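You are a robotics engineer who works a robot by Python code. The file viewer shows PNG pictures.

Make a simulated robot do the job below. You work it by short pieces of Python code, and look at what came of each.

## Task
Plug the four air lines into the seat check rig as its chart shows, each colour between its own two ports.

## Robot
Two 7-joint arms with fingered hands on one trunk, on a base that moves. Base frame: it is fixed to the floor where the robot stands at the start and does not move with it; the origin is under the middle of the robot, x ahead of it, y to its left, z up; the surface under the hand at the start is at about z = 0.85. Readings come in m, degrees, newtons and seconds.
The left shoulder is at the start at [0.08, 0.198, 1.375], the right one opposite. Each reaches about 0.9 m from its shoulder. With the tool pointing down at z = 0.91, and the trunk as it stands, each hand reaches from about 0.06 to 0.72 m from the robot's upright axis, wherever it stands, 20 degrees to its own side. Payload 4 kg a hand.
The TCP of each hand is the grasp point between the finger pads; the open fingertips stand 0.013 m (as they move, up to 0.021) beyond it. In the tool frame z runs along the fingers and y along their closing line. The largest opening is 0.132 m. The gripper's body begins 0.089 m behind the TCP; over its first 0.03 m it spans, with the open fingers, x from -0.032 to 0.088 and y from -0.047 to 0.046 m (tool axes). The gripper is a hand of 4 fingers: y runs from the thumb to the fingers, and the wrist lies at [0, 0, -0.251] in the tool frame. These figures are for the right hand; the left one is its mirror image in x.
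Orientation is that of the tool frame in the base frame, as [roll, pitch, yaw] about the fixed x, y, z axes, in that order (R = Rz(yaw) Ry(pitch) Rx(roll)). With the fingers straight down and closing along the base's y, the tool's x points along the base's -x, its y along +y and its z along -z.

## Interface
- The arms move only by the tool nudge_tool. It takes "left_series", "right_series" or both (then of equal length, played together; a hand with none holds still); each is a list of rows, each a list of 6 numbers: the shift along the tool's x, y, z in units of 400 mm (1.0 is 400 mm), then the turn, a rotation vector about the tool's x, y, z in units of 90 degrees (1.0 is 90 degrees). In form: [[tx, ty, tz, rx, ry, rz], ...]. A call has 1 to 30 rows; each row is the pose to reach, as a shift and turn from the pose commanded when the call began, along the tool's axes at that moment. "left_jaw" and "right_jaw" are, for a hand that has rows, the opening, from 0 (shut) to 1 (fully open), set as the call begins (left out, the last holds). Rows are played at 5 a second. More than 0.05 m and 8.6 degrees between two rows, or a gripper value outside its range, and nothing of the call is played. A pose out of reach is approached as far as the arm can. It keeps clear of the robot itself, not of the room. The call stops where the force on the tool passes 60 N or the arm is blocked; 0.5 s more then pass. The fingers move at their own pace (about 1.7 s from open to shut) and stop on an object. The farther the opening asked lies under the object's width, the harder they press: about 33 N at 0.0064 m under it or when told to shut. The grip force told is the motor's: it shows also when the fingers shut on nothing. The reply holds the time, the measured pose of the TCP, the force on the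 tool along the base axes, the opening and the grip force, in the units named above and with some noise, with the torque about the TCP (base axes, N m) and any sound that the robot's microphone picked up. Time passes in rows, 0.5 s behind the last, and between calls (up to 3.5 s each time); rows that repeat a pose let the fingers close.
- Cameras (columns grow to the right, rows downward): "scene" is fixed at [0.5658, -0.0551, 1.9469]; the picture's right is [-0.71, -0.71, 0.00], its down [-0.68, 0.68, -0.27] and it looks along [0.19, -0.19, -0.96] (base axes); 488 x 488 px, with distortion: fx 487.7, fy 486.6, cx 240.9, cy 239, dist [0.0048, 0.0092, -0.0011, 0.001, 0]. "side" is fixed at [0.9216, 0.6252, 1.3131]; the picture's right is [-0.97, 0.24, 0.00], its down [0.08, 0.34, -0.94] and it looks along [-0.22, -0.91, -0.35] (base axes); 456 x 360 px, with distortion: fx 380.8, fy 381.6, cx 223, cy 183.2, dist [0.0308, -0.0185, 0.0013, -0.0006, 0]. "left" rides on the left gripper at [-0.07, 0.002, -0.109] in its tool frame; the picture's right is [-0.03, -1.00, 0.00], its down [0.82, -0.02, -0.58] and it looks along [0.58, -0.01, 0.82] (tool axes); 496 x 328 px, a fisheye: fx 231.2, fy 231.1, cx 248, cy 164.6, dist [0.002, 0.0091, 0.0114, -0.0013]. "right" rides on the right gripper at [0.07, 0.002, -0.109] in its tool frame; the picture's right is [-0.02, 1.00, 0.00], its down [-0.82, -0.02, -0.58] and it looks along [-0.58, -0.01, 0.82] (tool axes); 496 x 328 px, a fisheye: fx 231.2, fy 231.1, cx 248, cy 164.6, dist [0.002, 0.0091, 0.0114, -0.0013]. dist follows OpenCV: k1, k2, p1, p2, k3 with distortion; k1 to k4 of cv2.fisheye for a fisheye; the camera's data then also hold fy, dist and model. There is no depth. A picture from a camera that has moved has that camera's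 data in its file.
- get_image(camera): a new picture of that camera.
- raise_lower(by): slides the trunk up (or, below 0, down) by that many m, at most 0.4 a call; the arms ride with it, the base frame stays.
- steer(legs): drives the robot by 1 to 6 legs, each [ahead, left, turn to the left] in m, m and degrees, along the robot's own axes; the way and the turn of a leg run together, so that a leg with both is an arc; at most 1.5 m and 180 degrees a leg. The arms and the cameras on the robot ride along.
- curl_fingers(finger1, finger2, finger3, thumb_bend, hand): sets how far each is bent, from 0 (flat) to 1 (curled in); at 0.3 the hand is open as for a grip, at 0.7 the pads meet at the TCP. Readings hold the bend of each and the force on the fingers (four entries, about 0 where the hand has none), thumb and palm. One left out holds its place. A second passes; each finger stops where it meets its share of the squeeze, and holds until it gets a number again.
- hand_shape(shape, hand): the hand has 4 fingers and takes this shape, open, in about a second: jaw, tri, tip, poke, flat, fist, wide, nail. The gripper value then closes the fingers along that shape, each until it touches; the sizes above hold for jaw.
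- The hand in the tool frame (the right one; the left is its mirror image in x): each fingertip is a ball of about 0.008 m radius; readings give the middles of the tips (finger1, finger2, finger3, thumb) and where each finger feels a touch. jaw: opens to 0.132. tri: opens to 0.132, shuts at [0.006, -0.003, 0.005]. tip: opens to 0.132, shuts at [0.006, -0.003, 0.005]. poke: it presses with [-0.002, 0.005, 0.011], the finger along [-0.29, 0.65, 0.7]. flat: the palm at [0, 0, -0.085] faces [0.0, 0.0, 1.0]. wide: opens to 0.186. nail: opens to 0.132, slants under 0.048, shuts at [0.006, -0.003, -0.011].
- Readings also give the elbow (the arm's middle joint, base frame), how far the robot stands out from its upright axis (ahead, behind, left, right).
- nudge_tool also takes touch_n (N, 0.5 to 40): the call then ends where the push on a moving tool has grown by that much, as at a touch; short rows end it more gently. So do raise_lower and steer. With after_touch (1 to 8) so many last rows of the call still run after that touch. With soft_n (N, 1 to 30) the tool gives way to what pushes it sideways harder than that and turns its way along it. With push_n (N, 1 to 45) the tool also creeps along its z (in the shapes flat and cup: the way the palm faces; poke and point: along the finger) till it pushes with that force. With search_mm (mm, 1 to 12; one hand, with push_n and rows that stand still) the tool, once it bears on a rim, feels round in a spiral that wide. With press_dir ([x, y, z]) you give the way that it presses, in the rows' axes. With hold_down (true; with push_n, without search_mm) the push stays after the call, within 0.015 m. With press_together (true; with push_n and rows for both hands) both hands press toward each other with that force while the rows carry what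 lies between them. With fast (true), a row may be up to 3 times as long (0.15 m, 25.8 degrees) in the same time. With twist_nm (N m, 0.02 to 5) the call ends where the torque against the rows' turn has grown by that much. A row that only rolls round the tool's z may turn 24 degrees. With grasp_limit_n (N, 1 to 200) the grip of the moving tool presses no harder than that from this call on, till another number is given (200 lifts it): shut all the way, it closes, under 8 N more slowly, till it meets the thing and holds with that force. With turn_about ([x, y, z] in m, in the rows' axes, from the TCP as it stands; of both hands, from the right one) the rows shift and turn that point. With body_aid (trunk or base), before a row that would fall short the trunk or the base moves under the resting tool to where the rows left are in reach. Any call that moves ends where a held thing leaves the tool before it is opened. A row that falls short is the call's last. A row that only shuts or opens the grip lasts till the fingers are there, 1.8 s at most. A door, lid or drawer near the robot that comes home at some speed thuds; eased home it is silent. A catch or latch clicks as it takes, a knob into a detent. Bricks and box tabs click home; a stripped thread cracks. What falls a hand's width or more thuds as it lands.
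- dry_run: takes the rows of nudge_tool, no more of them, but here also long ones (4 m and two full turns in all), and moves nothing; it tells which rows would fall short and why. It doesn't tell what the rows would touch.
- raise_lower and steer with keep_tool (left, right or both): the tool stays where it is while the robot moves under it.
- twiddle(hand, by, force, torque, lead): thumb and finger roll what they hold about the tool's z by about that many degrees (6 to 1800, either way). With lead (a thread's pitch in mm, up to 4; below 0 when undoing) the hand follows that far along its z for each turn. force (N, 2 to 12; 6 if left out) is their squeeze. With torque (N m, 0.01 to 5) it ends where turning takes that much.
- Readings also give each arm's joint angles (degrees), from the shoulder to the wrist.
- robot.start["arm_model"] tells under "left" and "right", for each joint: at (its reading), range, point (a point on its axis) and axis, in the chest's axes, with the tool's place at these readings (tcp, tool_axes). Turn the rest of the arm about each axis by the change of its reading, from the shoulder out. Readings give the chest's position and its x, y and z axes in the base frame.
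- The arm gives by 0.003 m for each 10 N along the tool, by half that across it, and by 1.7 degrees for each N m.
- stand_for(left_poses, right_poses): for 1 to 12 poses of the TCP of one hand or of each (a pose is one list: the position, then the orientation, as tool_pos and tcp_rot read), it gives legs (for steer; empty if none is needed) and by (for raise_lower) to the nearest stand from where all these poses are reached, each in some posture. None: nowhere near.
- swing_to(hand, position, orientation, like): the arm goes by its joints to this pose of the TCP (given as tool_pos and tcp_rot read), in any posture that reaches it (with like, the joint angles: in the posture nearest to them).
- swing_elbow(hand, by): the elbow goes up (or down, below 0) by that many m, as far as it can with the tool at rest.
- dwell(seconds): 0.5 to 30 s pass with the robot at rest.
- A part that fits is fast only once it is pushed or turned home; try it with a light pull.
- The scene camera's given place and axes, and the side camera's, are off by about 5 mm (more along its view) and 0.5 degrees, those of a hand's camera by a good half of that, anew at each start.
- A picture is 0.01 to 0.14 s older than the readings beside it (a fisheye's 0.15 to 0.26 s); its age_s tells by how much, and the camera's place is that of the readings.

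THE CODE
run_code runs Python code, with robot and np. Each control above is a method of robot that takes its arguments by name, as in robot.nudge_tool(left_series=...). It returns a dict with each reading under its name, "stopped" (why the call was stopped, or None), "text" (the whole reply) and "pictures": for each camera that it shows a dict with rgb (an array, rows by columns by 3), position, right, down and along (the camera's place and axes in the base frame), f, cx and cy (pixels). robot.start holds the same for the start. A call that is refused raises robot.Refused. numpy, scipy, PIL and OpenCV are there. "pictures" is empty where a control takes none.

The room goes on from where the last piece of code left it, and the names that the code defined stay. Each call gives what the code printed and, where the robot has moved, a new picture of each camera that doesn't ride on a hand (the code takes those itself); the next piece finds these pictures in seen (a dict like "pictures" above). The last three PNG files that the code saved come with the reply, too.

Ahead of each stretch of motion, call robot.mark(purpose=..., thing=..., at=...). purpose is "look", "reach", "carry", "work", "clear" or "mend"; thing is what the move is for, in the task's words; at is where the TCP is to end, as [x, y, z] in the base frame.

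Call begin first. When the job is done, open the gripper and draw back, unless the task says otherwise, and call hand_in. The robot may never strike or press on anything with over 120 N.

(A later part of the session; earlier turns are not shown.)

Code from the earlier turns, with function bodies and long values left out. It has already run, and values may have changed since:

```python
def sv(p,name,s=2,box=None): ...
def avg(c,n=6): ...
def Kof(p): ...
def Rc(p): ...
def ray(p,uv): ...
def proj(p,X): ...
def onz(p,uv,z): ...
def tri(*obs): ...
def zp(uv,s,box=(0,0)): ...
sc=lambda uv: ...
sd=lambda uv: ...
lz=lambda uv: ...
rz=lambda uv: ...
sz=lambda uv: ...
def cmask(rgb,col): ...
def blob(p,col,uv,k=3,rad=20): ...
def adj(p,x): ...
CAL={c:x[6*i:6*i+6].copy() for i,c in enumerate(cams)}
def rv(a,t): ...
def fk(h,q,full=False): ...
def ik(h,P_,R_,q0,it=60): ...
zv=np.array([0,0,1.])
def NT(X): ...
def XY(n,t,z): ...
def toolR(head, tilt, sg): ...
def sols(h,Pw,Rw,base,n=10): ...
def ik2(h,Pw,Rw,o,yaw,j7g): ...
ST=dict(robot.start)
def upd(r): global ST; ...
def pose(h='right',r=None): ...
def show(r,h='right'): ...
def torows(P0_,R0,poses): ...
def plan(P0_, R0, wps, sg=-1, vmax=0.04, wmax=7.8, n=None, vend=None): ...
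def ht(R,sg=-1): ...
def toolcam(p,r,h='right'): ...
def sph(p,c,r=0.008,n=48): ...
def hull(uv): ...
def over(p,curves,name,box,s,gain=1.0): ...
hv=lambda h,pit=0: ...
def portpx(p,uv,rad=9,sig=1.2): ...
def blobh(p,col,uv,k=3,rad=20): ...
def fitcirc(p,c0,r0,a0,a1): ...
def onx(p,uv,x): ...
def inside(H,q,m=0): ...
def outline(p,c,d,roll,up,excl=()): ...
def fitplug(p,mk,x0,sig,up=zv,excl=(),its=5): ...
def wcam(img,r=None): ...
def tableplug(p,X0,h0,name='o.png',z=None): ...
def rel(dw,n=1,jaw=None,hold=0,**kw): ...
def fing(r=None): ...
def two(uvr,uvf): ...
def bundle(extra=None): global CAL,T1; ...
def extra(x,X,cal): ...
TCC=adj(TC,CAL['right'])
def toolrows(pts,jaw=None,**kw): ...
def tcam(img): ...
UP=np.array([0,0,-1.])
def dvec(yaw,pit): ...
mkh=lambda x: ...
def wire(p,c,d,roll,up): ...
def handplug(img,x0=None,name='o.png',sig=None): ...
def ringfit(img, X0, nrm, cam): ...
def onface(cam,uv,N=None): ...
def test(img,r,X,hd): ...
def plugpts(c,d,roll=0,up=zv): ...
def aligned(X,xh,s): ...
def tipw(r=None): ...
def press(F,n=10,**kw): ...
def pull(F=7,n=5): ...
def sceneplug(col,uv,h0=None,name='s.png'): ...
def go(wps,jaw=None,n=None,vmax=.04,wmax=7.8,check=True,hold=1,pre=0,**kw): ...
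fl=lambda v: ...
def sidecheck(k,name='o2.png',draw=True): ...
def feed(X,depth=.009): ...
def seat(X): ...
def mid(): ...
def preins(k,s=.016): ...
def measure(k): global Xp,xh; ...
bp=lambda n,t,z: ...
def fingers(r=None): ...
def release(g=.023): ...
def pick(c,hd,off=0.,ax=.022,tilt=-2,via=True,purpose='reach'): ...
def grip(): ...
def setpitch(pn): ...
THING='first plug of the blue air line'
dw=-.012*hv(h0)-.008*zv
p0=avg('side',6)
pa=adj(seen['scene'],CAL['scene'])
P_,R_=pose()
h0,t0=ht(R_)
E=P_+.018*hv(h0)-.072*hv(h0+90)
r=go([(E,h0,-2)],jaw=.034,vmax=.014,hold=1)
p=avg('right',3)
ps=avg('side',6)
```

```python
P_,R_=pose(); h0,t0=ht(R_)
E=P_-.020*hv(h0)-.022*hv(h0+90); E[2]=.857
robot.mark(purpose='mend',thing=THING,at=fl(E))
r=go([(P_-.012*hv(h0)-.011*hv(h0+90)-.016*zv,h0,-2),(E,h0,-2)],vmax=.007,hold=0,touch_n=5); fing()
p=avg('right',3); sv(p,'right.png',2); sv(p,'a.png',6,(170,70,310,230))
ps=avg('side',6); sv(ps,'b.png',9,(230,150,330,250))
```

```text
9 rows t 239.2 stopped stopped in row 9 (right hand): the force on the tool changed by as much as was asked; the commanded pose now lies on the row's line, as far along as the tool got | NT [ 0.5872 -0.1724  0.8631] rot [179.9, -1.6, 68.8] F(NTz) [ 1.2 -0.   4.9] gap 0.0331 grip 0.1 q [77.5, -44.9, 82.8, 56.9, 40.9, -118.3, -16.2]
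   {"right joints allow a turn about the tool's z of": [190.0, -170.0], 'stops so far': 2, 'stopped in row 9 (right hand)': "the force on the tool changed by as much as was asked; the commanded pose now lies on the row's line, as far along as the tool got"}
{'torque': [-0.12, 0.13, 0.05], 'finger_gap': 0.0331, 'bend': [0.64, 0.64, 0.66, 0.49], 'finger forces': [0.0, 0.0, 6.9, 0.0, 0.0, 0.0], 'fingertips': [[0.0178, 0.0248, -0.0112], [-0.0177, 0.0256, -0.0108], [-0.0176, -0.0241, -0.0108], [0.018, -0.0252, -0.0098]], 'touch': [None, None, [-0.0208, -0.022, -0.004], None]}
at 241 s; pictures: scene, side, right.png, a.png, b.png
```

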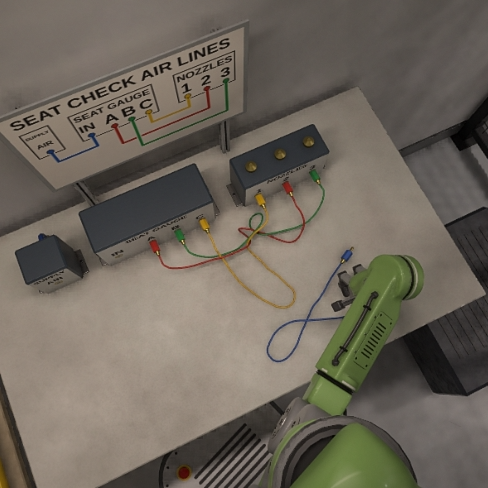

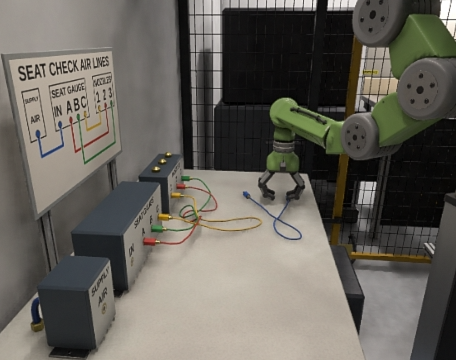

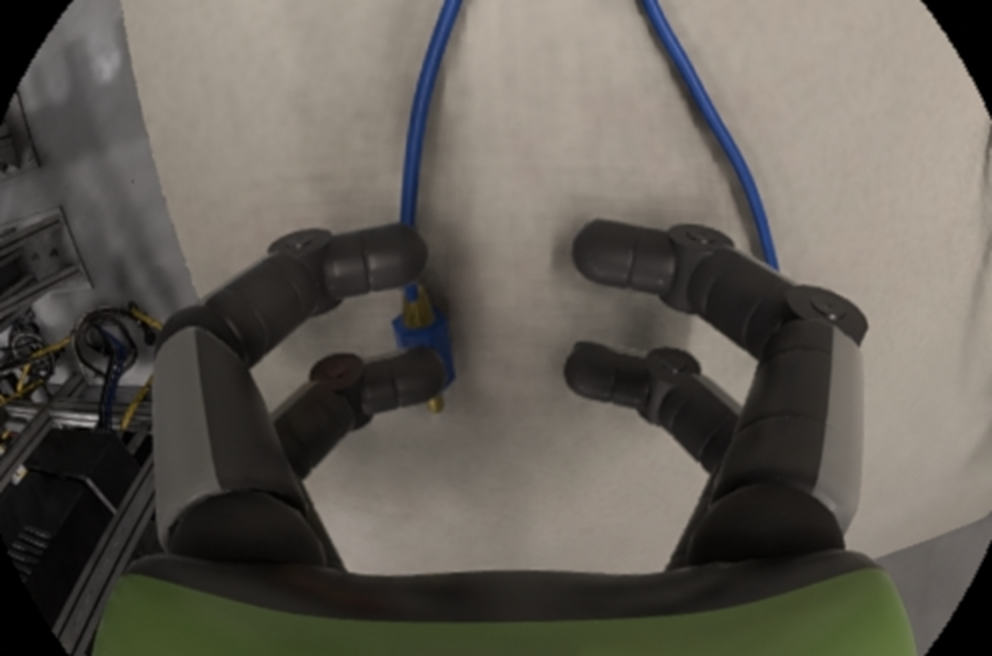

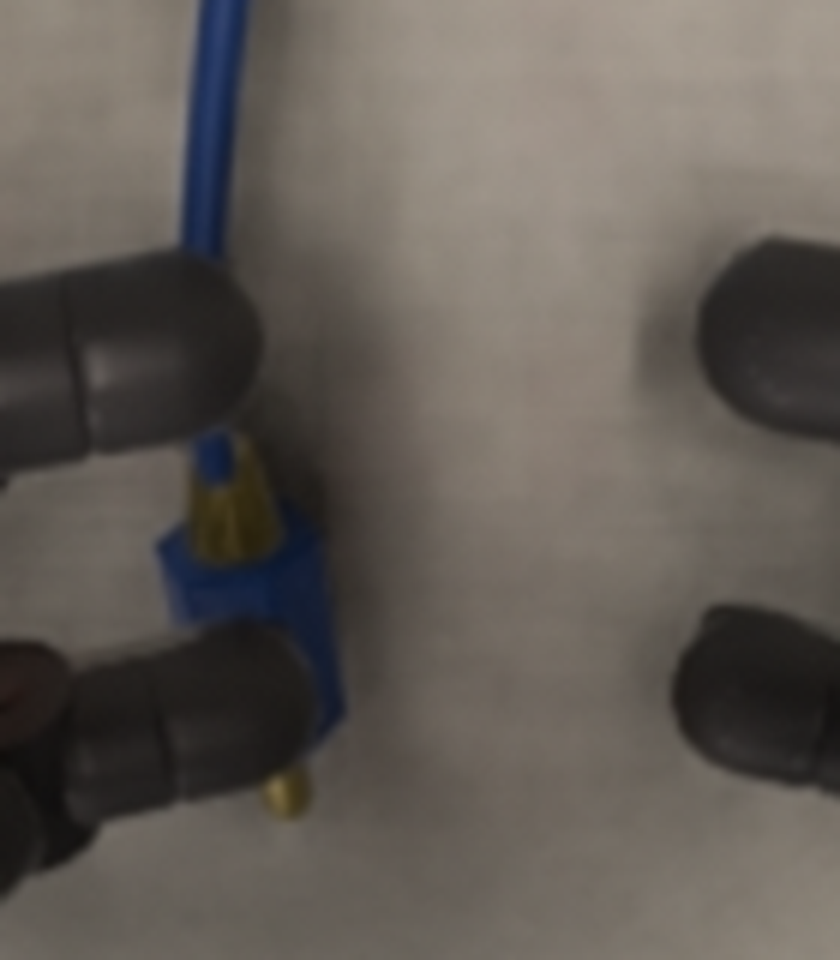

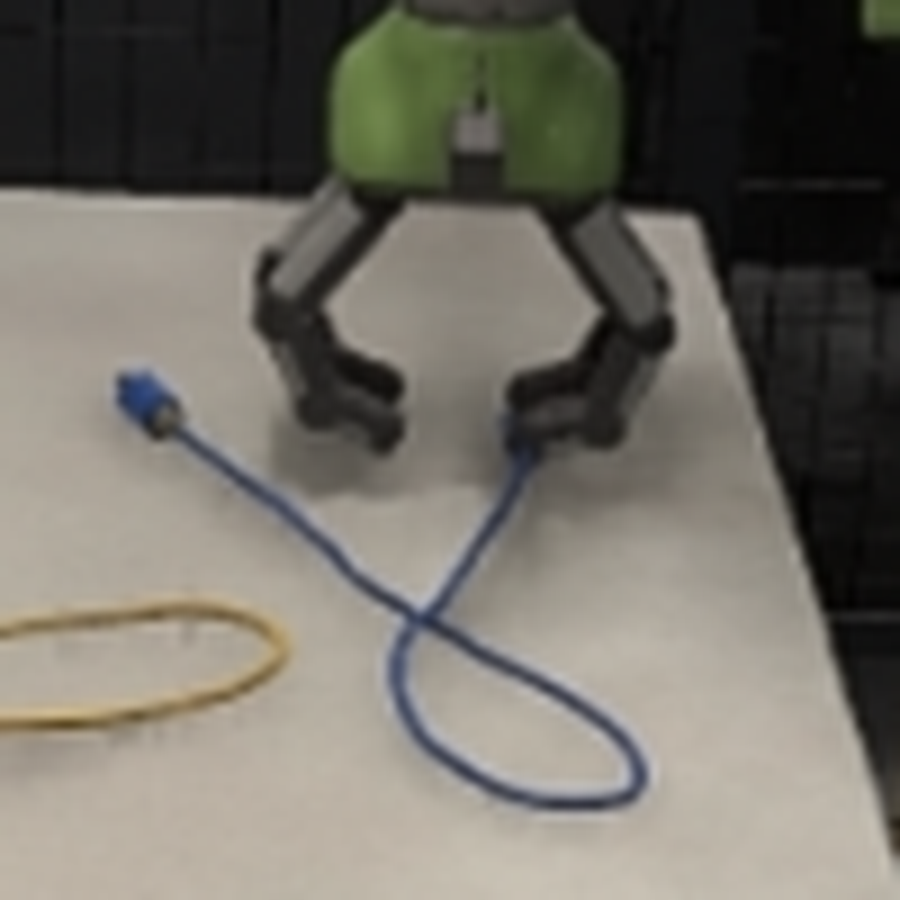

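```python
P_,R_=pose(); h0,t0=ht(R_)
robot.mark(purpose='mend',thing=THING,at=fl(P_+.014*zv))
r=rel(.014*zv,n=3,jaw=.046); fing()
r=upd(robot.curl_fingers(thumb_bend=.82,hand='right')); show(r); fing(); print(r.get('right_shape'))
p=avg('right',2); sv(p,'right.png',2); sv(p,'a.png',6,(170,70,330,230))
ps=avg('side',4); sv(ps,'b.png',9,(230,150,330,250))
```

```text
t 241.8 stopped None | NT [ 0.586  -0.1723  0.872 ] rot [180.0, -2.0, 68.9] F(NTz) [ 0.2  0.7 -0.3] gap 0.0485 grip 0.1 q [77.6, -45.8, 84.9, 56.9, 42.5, -120.7, -15.0]
   {"right joints allow a turn about the tool's z of": [190.0, -190.0], 'stops so far': 2}
{'torque': [0.02, -0.02, -0.03], 'finger_gap': 0.0485, 'bend': [0.6, 0.6, 0.54, 0.4], 'finger forces': [0.0, 0.0, 0.2, 0.1, 0.0, 0.0], 'fingertips': [[0.0182, 0.031, -0.011], [-0.0179, 0.03, -0.0108], [-0.0172, -0.0395, -0.0091], [0.0185, -0.0339, -0.0118]], 'touch': [None, None, [-0.0208, -0.022, -0.004], None]}
t 243.1 stopped None | NT [ 0.5862 -0.1725  0.8722] rot [180.0, -2.0, 68.9] F(NTz) [-0.2  0.2  0.2] gap 0.0021 grip 0.0 q [77.7, -45.7, 84.9, 56.8, 42.6, -120.7, -15.0]
   {'stops so far': 2}
{'torque': [0.0, -0.01, 0.01], 'finger_gap': 0.0021, 'bend': [0.6, 0.6, 0.59, 0.85], 'finger forces': [0.0, 0.0, 0.0, 0.0, 0.1, 0.1], 'fingertips': [[0.0182, 0.031, -0.011], [-0.0179, 0.03, -0.0108], [-0.0178, -0.0328, -0.0099], [0.0188, 0.0151, -0.0182]], 'touch': [None, None, [-0.0208, -0.022, -0.004], None]}
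fingers
at 243 s; pictures: scene, side, right.png, a.png, b.png
```

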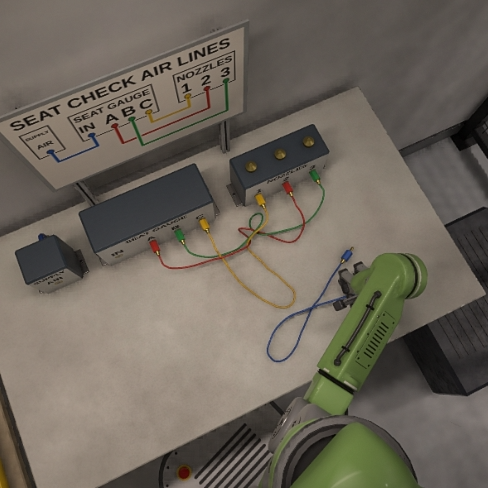

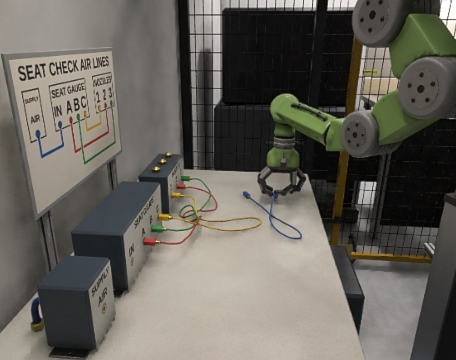

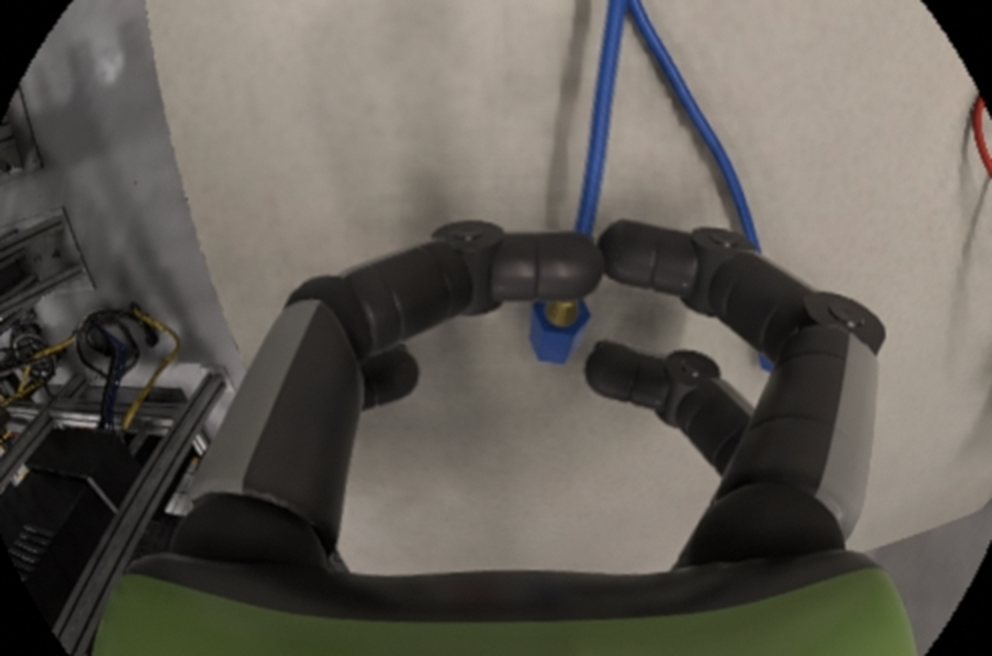

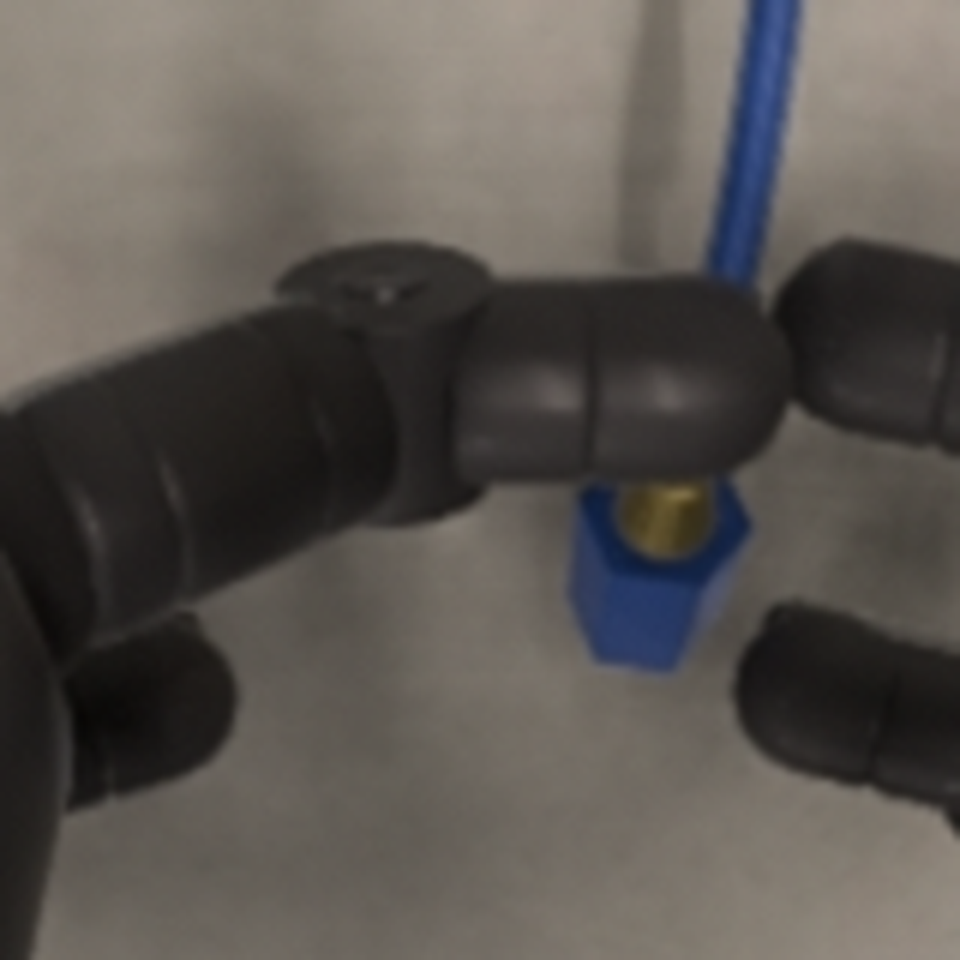

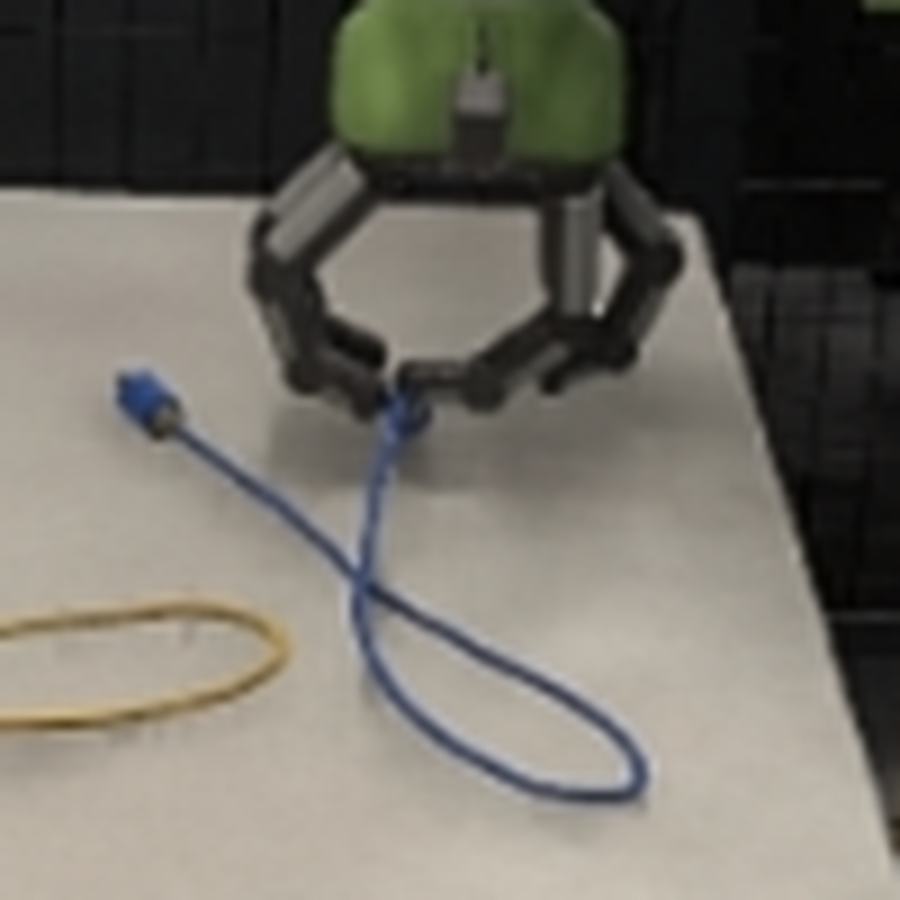

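```python
P_,R_=pose(); h0,t0=ht(R_)
E=P_-.008*hv(h0)+.012*hv(h0+90); E[2]=.850
robot.mark(purpose='mend',thing=THING,at=fl(E))
r=go([(E,h0,-2)],vmax=.006,hold=0,touch_n=5); fing(); print(r.get('right_shape'))
p=avg('right',2); sv(p,'right.png',2); sv(p,'a.png',6,(170,70,330,230))
```

```text
7 rows t 245.2 stopped None | NT [ 0.5993 -0.1652  0.8507] rot [180.0, -2.0, 68.9] F(NTz) [ 0.3 -0.6 -0.5] gap 0.0016 grip 0.0 q [75.1, -43.9, 81.5, 55.7, 40.2, -116.4, -14.8]
   {"right joints allow a turn about the tool's z of": [190.0, -170.0], 'stops so far': 2}
{'torque': [-0.01, 0.0, 0.01], 'finger_gap': 0.0016, 'bend': [0.6, 0.6, 0.59, 0.86], 'finger forces': [0.1, 0.0, 0.1, 0.0, 0.0, 0.0], 'fingertips': [[0.0182, 0.031, -0.011], [-0.0179, 0.03, -0.0108], [-0.0178, -0.0328, -0.0099], [0.0194, 0.0145, -0.0153]], 'touch': [None, None, [-0.0208, -0.022, -0.004], None]}
fingers
at 245 s; pictures: scene, side, right.png, a.png
```

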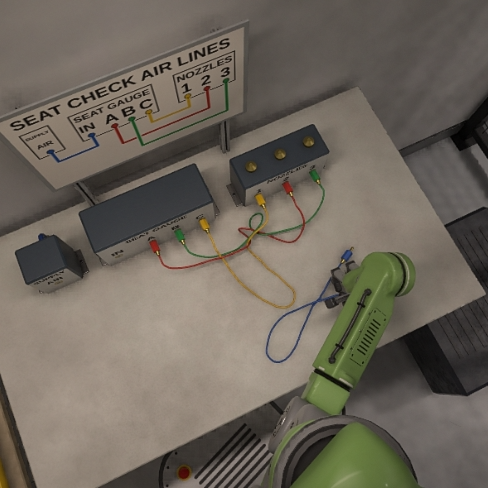

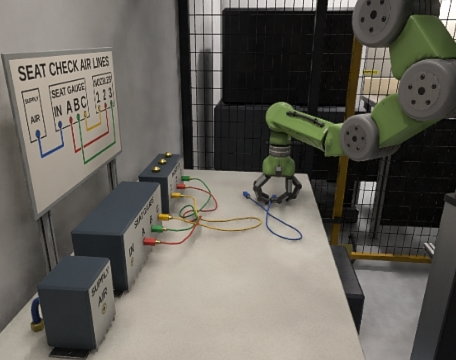

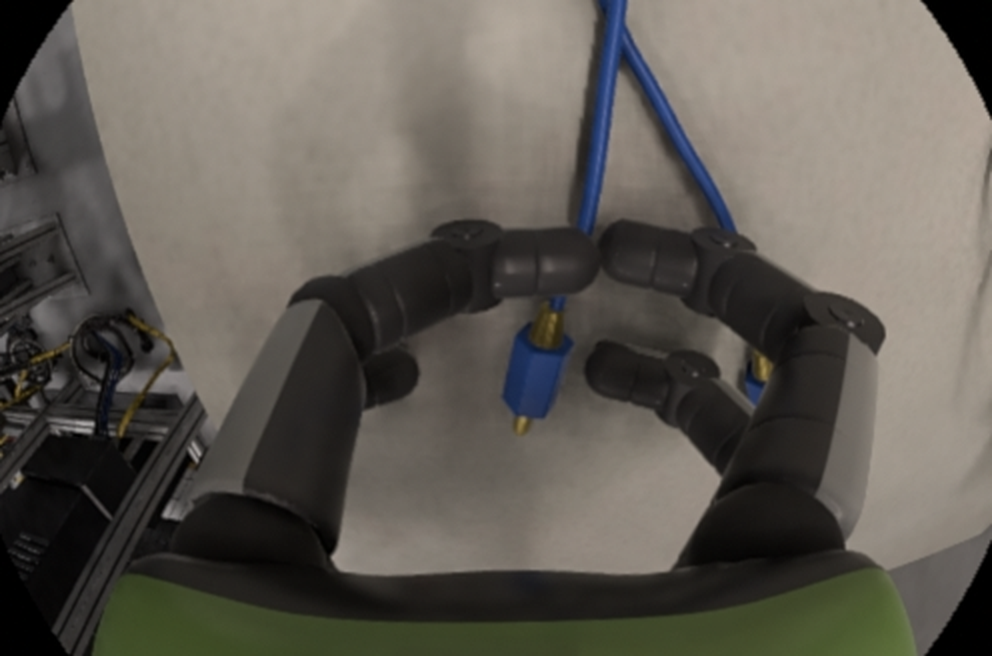

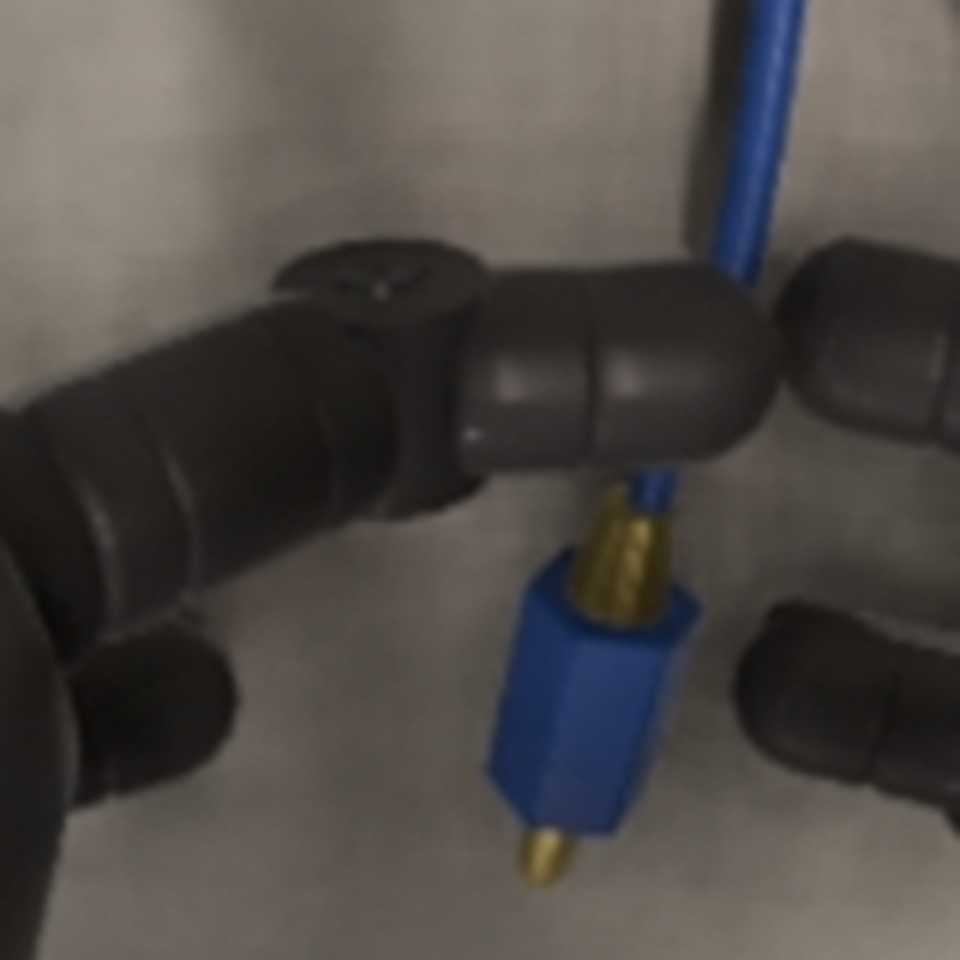

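```python
r=toolrows([(0,0,0)]*6,jaw=0,push_n=4,grasp_limit_n=5); fing(); print(r.get('right_shape'))
p=avg('right',2); sv(p,'right.png',2); sv(p,'a.png',6,(170,70,330,230))
```

```text
t 247.9 stopped None | NT [ 0.5993 -0.1654  0.8464] rot [179.9, -1.9, 68.6] F(NTz) [ 0.6 -0.3  3.4] gap 0.0029 grip 5.0 q [75.0, -43.5, 80.8, 55.5, 39.8, -115.5, -15.2]
   {"right joints allow a turn about the tool's z of": [190.0, -170.0], 'stops so far': 2}
{'torque': [0.0, 0.05, 0.01], 'finger_gap': 0.0029, 'bend': [0.75, 0.72, 0.71, 0.84], 'finger forces': [0.1, 3.3, 4.1, 0.1, 0.1, 0.0], 'fingertips': [[0.018, 0.0049, -0.0098], [-0.0179, 0.0134, -0.0108], [-0.0181, -0.0158, -0.0123], [0.0186, -0.006, -0.0113]], 'touch': [None, [-0.0185, 0.0083, -0.011], [-0.0177, -0.0119, -0.0099], None]}
nail
at 248 s; pictures: scene, side, right.png, a.png
```

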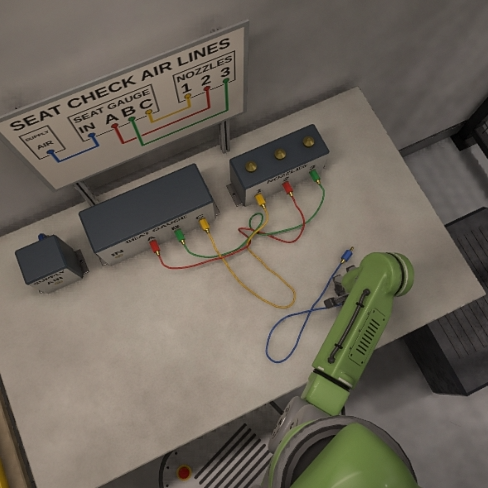

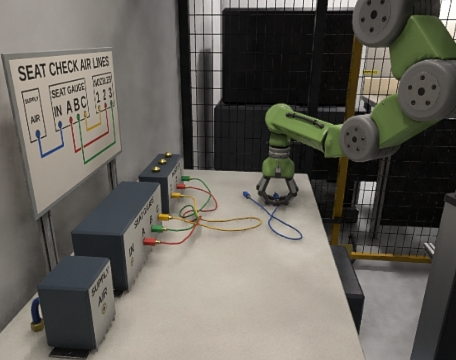

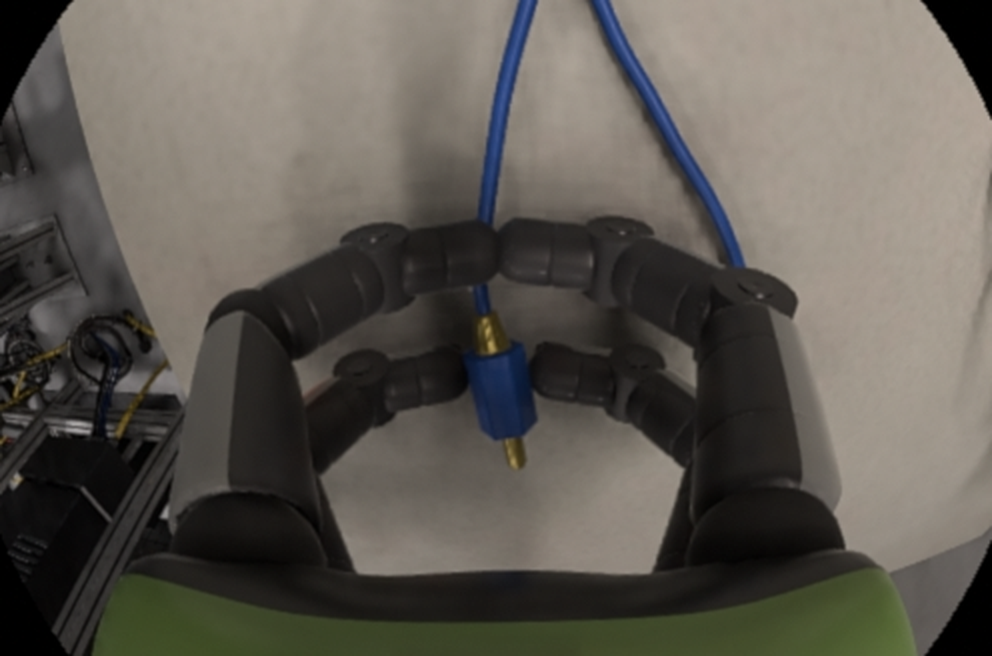

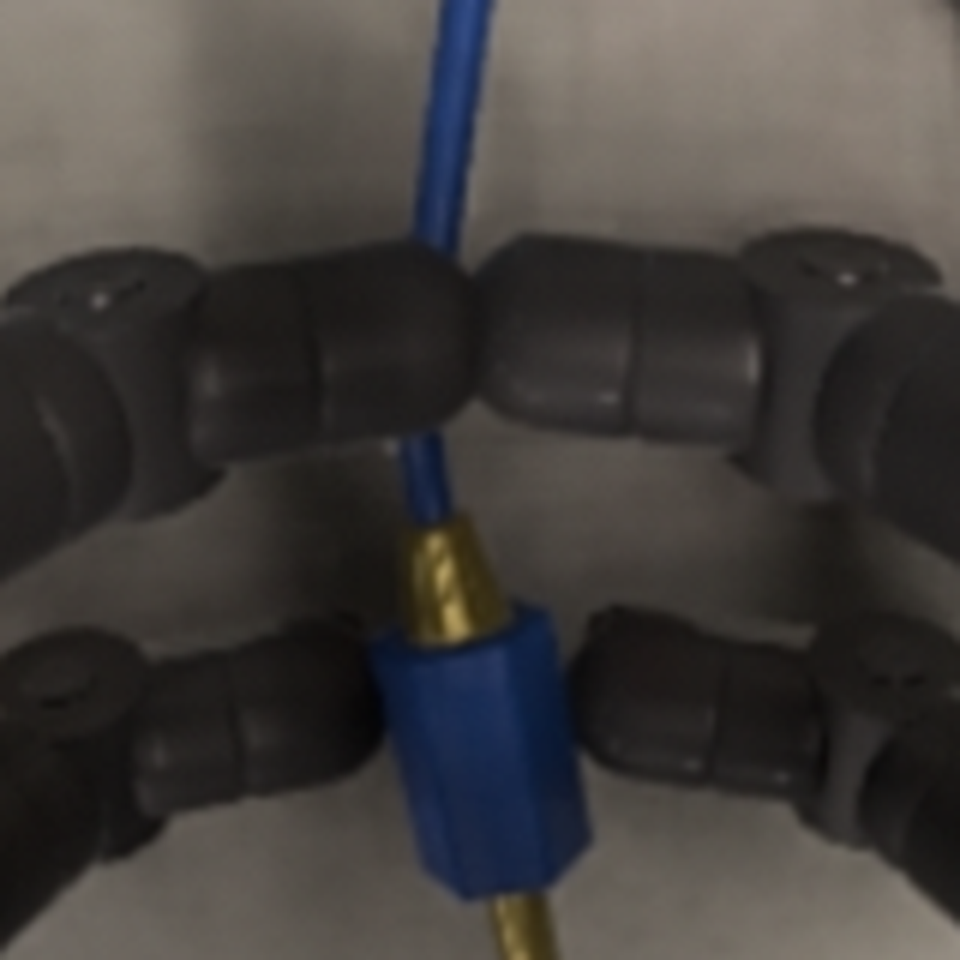

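```python
r=toolrows([(0,0,0)]*5,jaw=0,push_n=3,grasp_limit_n=200); fing()
p=avg('right',3); sv(p,'right.png',5,(130,90,370,270))
tp=np.array(ST['right_fingertips']); m=mid(); ex=[hull(sph(TCC,t,.008)) for t in tp[1:3]]; best=None
for roll in (0,20,40):
    x,sd_,n,e=fitplug(tcam(p),mkh,np.array([-.0225,tp[1:3,1].mean(),m[2],8,0,roll]),np.array([.003,.002,.0005,6,8,15]),up=UP,excl=ex,its=6)
    print(x,n,e)
    if best is None or e/np.sqrt(n)<best[3]/np.sqrt(best[2]): best=(x,sd_,n,e)
xh=best[0]; over(p,wire(tcam(p),*mkh(xh),UP),'o.png',(200,145,310,275),7,1.8)
```

```text
t 249.3 stopped None | NT [ 0.5989 -0.165   0.8471] rot [179.8, -2.1, 68.8] F(NTz) [-0.9  0.4  3.6] gap 0.0002 grip 32.4 q [75.1, -43.3, 80.6, 55.3, 39.8, -115.5, -15.4]
   {"right joints allow a turn about the tool's z of": [190.0, -170.0], 'stops so far': 2}
{'torque': [0.07, -0.02, 0.0], 'finger_gap': 0.0002, 'bend': [0.76, 0.78, 0.76, 0.85], 'finger forces': [0.0, 0.1, 0.0, 0.0, 0.1, 0.0], 'fingertips': [[0.0181, 0.0044, -0.011], [-0.0186, 0.0037, -0.0142], [-0.0174, -0.0075, -0.0148], [0.0183, -0.0041, -0.0119]], 'touch': [None, [-0.0185, 0.0083, -0.011], [-0.0177, -0.0119, -0.0099], None]}
[-0.0221 -0.0024 -0.0104 -3.2936 -2.1472 -9.3922] 17 0.32871722972668177
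[-0.025  -0.0008 -0.0105  6.3556  2.7673 18.6894] 13 0.14416009525156293
[-0.0255 -0.0009 -0.0105 11.8765 25.5724 80.4812] 16 0.4022677905533854
at 250 s; pictures: scene, side, right.png, o.png
```

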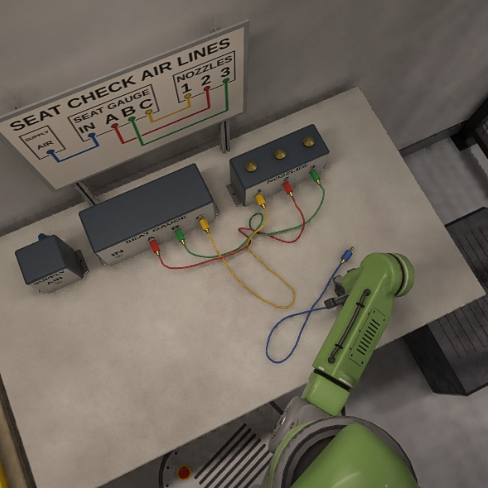

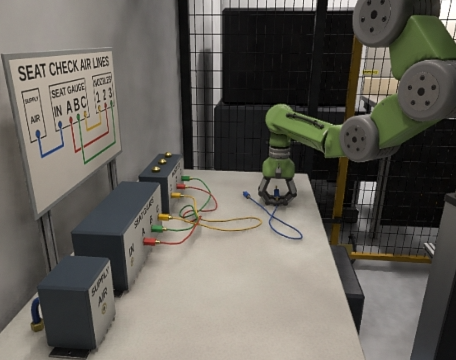

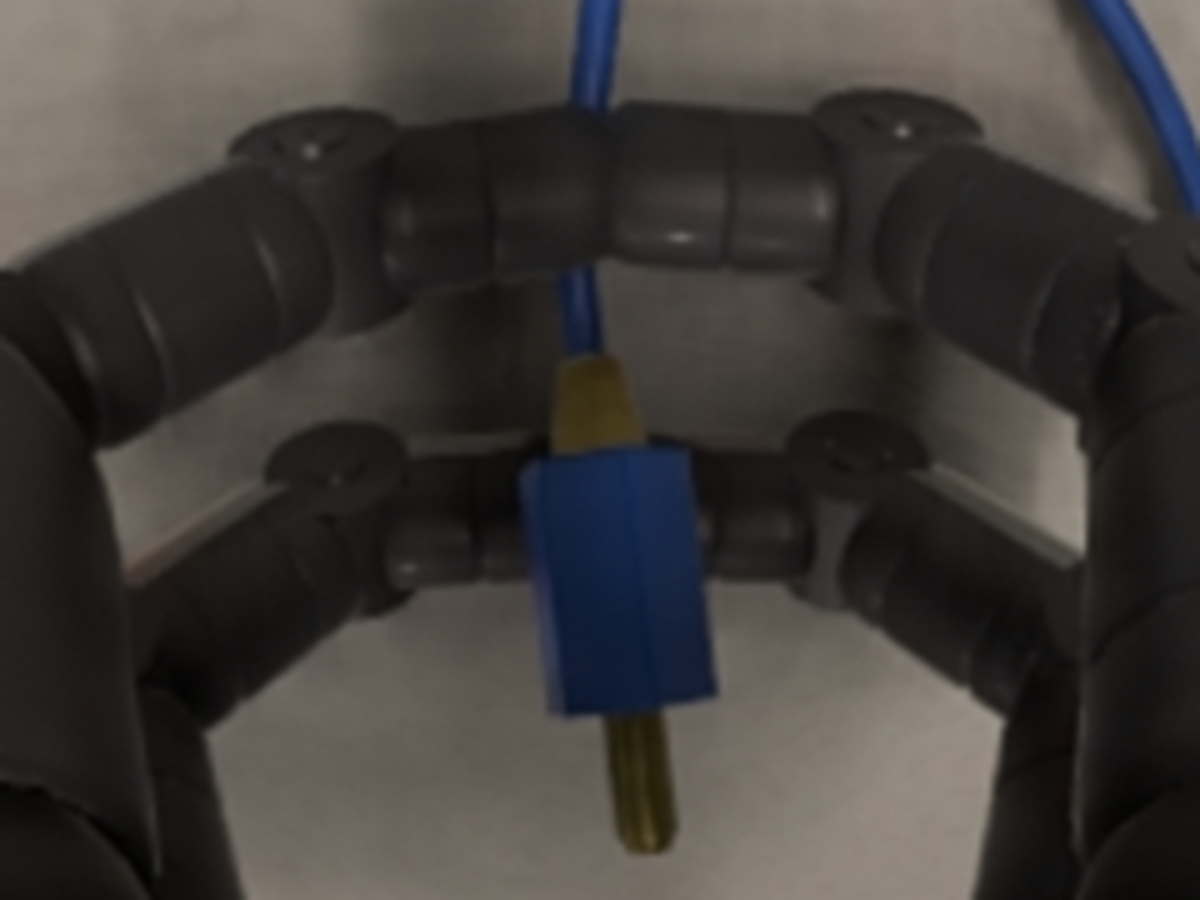

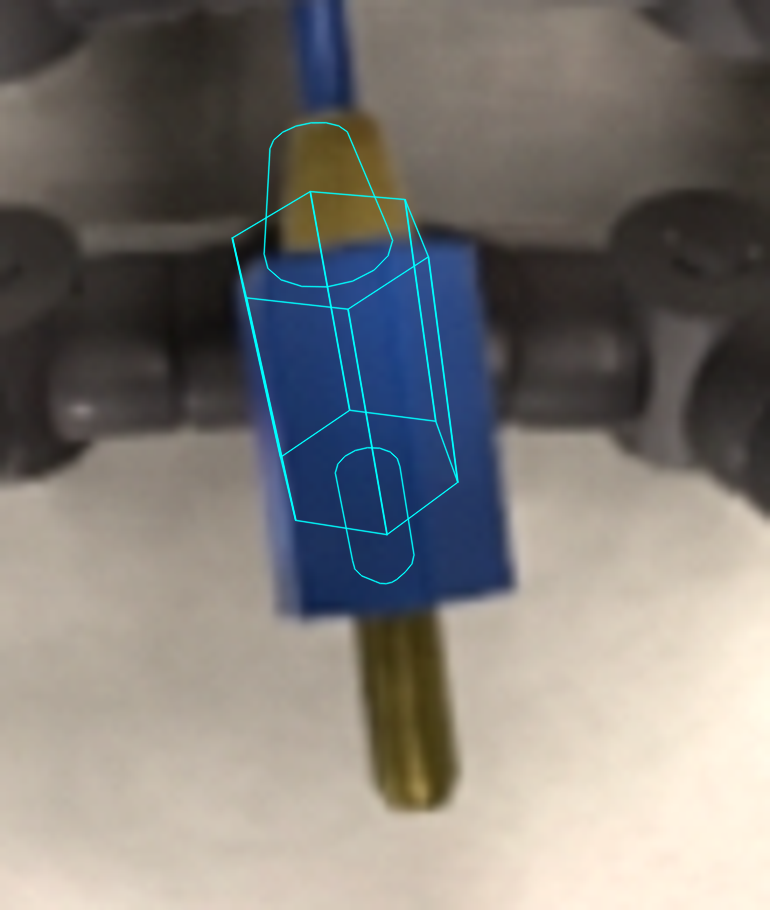

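```python
P_,R_=pose()
robot.mark(purpose='mend',thing=THING,at=fl(P_+.025*zv))
r=rel(.0255*zv,n=4)
r=upd(robot.curl_fingers(finger2=.6,finger3=.6,hand='right')); show(r); fing()
p=avg('right',2); sv(p,'right.png',2); sv(p,'a.png',6,(170,70,330,230))
ps=avg('side',4); sv(ps,'b.png',9,(230,150,330,250))
```

```text
t 250.7 stopped None | NT [ 0.6003 -0.1651  0.8681] rot [179.8, -1.9, 68.8] F(NTz) [-0.1 -0.6 -0.5] gap 0.0002 grip 15.0 q [75.0, -45.6, 84.8, 56.2, 42.0, -119.5, -13.0]
   {"right joints allow a turn about the tool's z of": [180.0, -170.0], 'stops so far': 2}
t 252.0 stopped None | NT [ 0.6003 -0.1652  0.8681] rot [179.9, -1.9, 68.8] F(NTz) [ 0.4 -0.8  0.2] gap 0.0002 grip 0.0 q [75.0, -45.5, 84.8, 56.2, 42.0, -119.6, -13.0]
   {'stops so far': 2}
{'torque': [-0.01, -0.03, -0.02], 'finger_gap': 0.0002, 'bend': [0.76, 0.63, 0.64, 0.83], 'finger forces': [0.0, 0.1, 0.0, 0.1, 0.0, 0.1], 'fingertips': [[0.0187, 0.0053, -0.0097], [-0.0184, 0.0216, 0.0029], [-0.0174, -0.0195, 0.0018], [0.0188, -0.0044, -0.0108]], 'touch': [None, [-0.0185, 0.0083, -0.011], [-0.0177, -0.0119, -0.0099], None]}
at 253 s; pictures: scene, side, right.png, a.png, b.png
```

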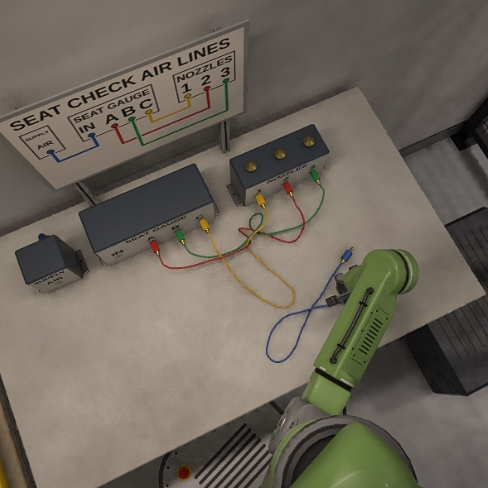

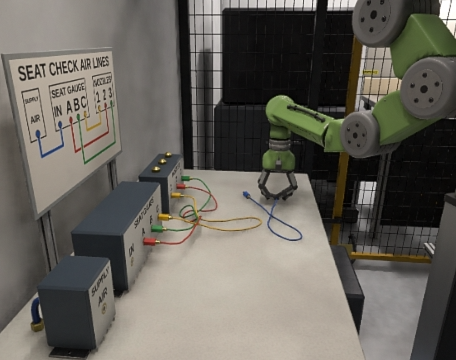

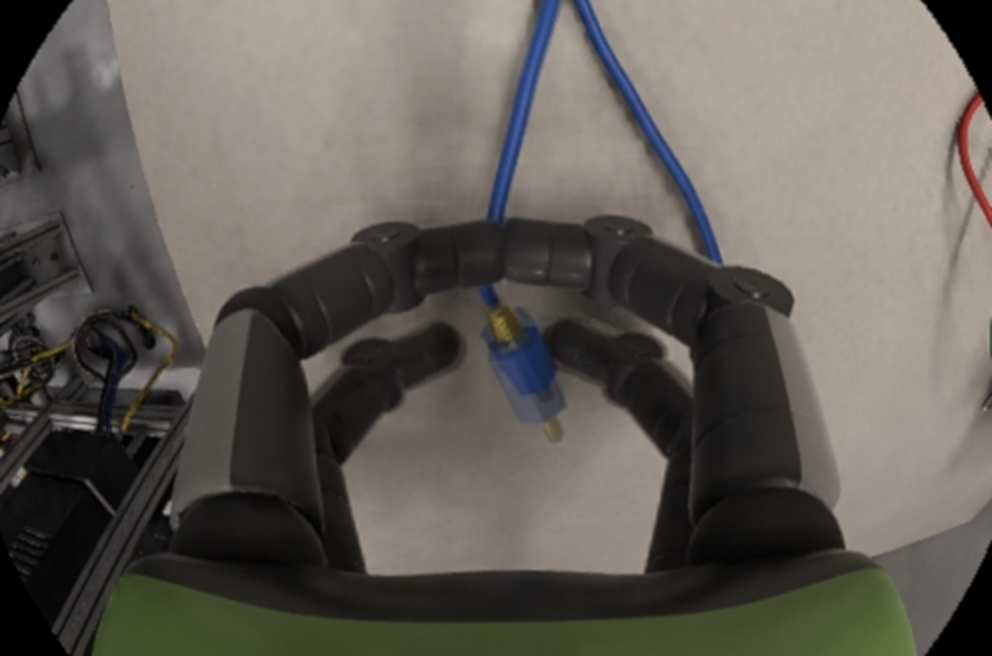

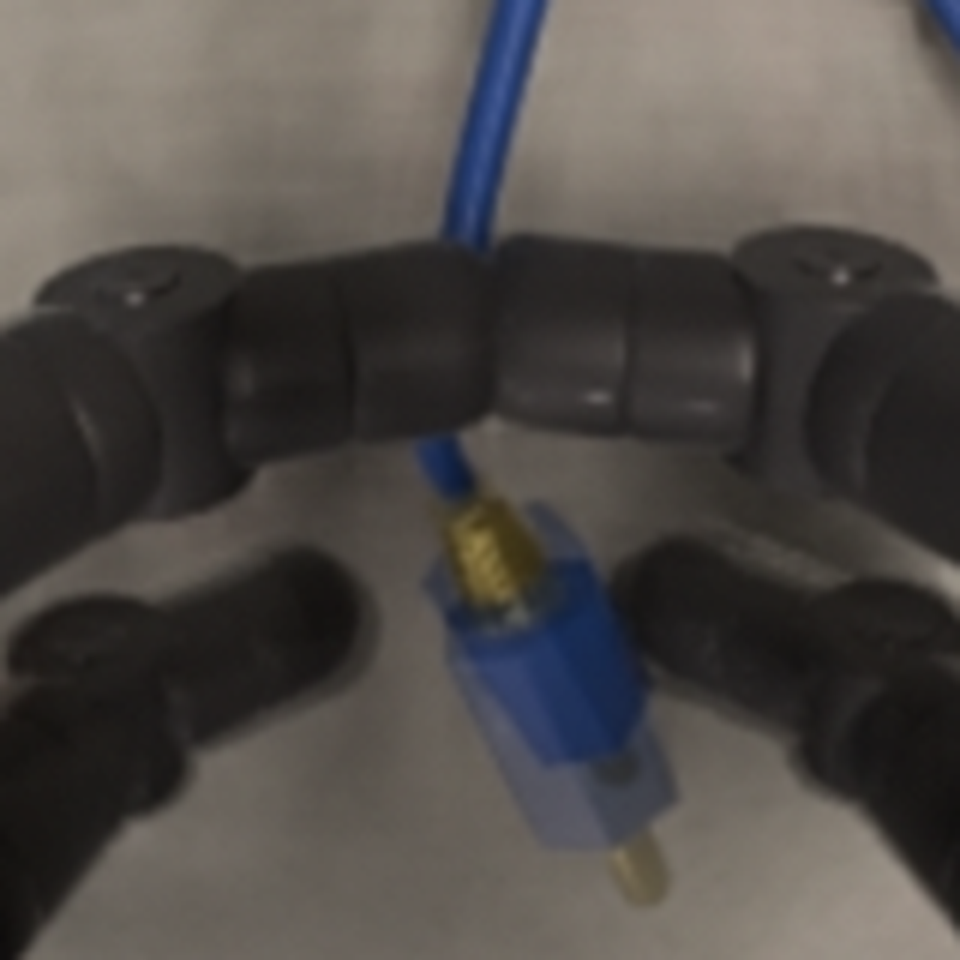

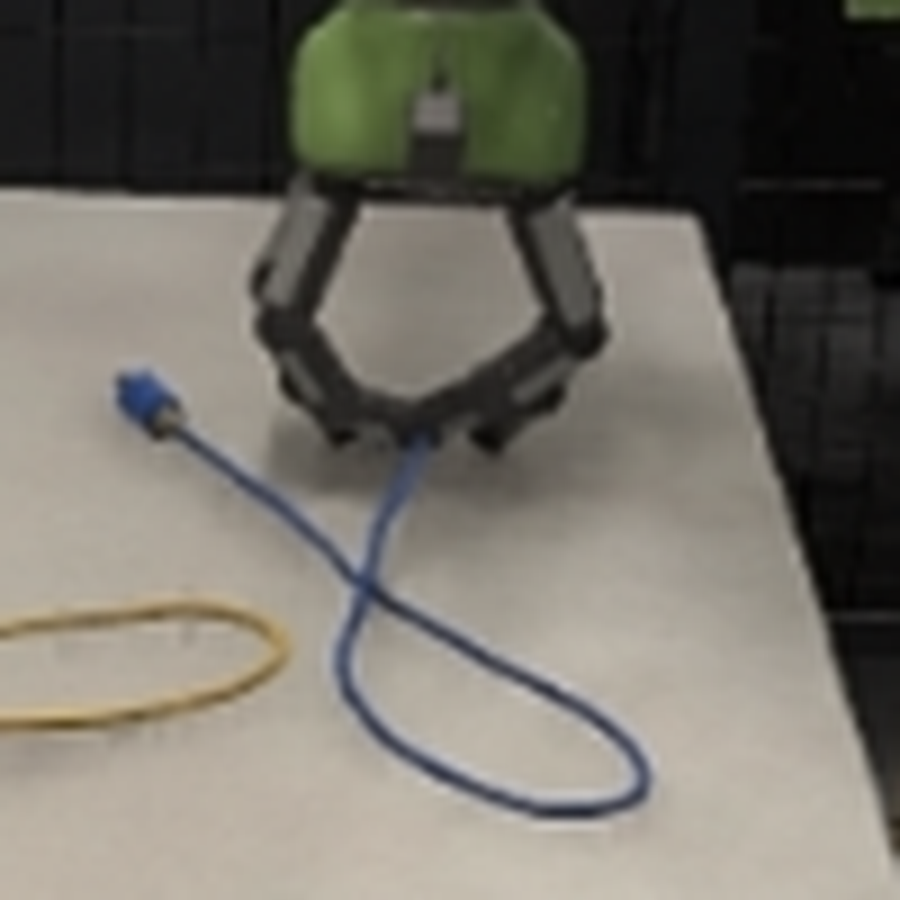

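```python
p=avg('right',3); sv(p,'right.png',2); sv(p,'a.png',6,(170,70,330,230))
g=robot.get_image(camera='right'); print([k for k in g]); print(g.get('right_fingertips'))
```

```text
['stopped', 'text', 'taken', 'pictures']
None
at 253 s; pictures: right.png, a.png
```

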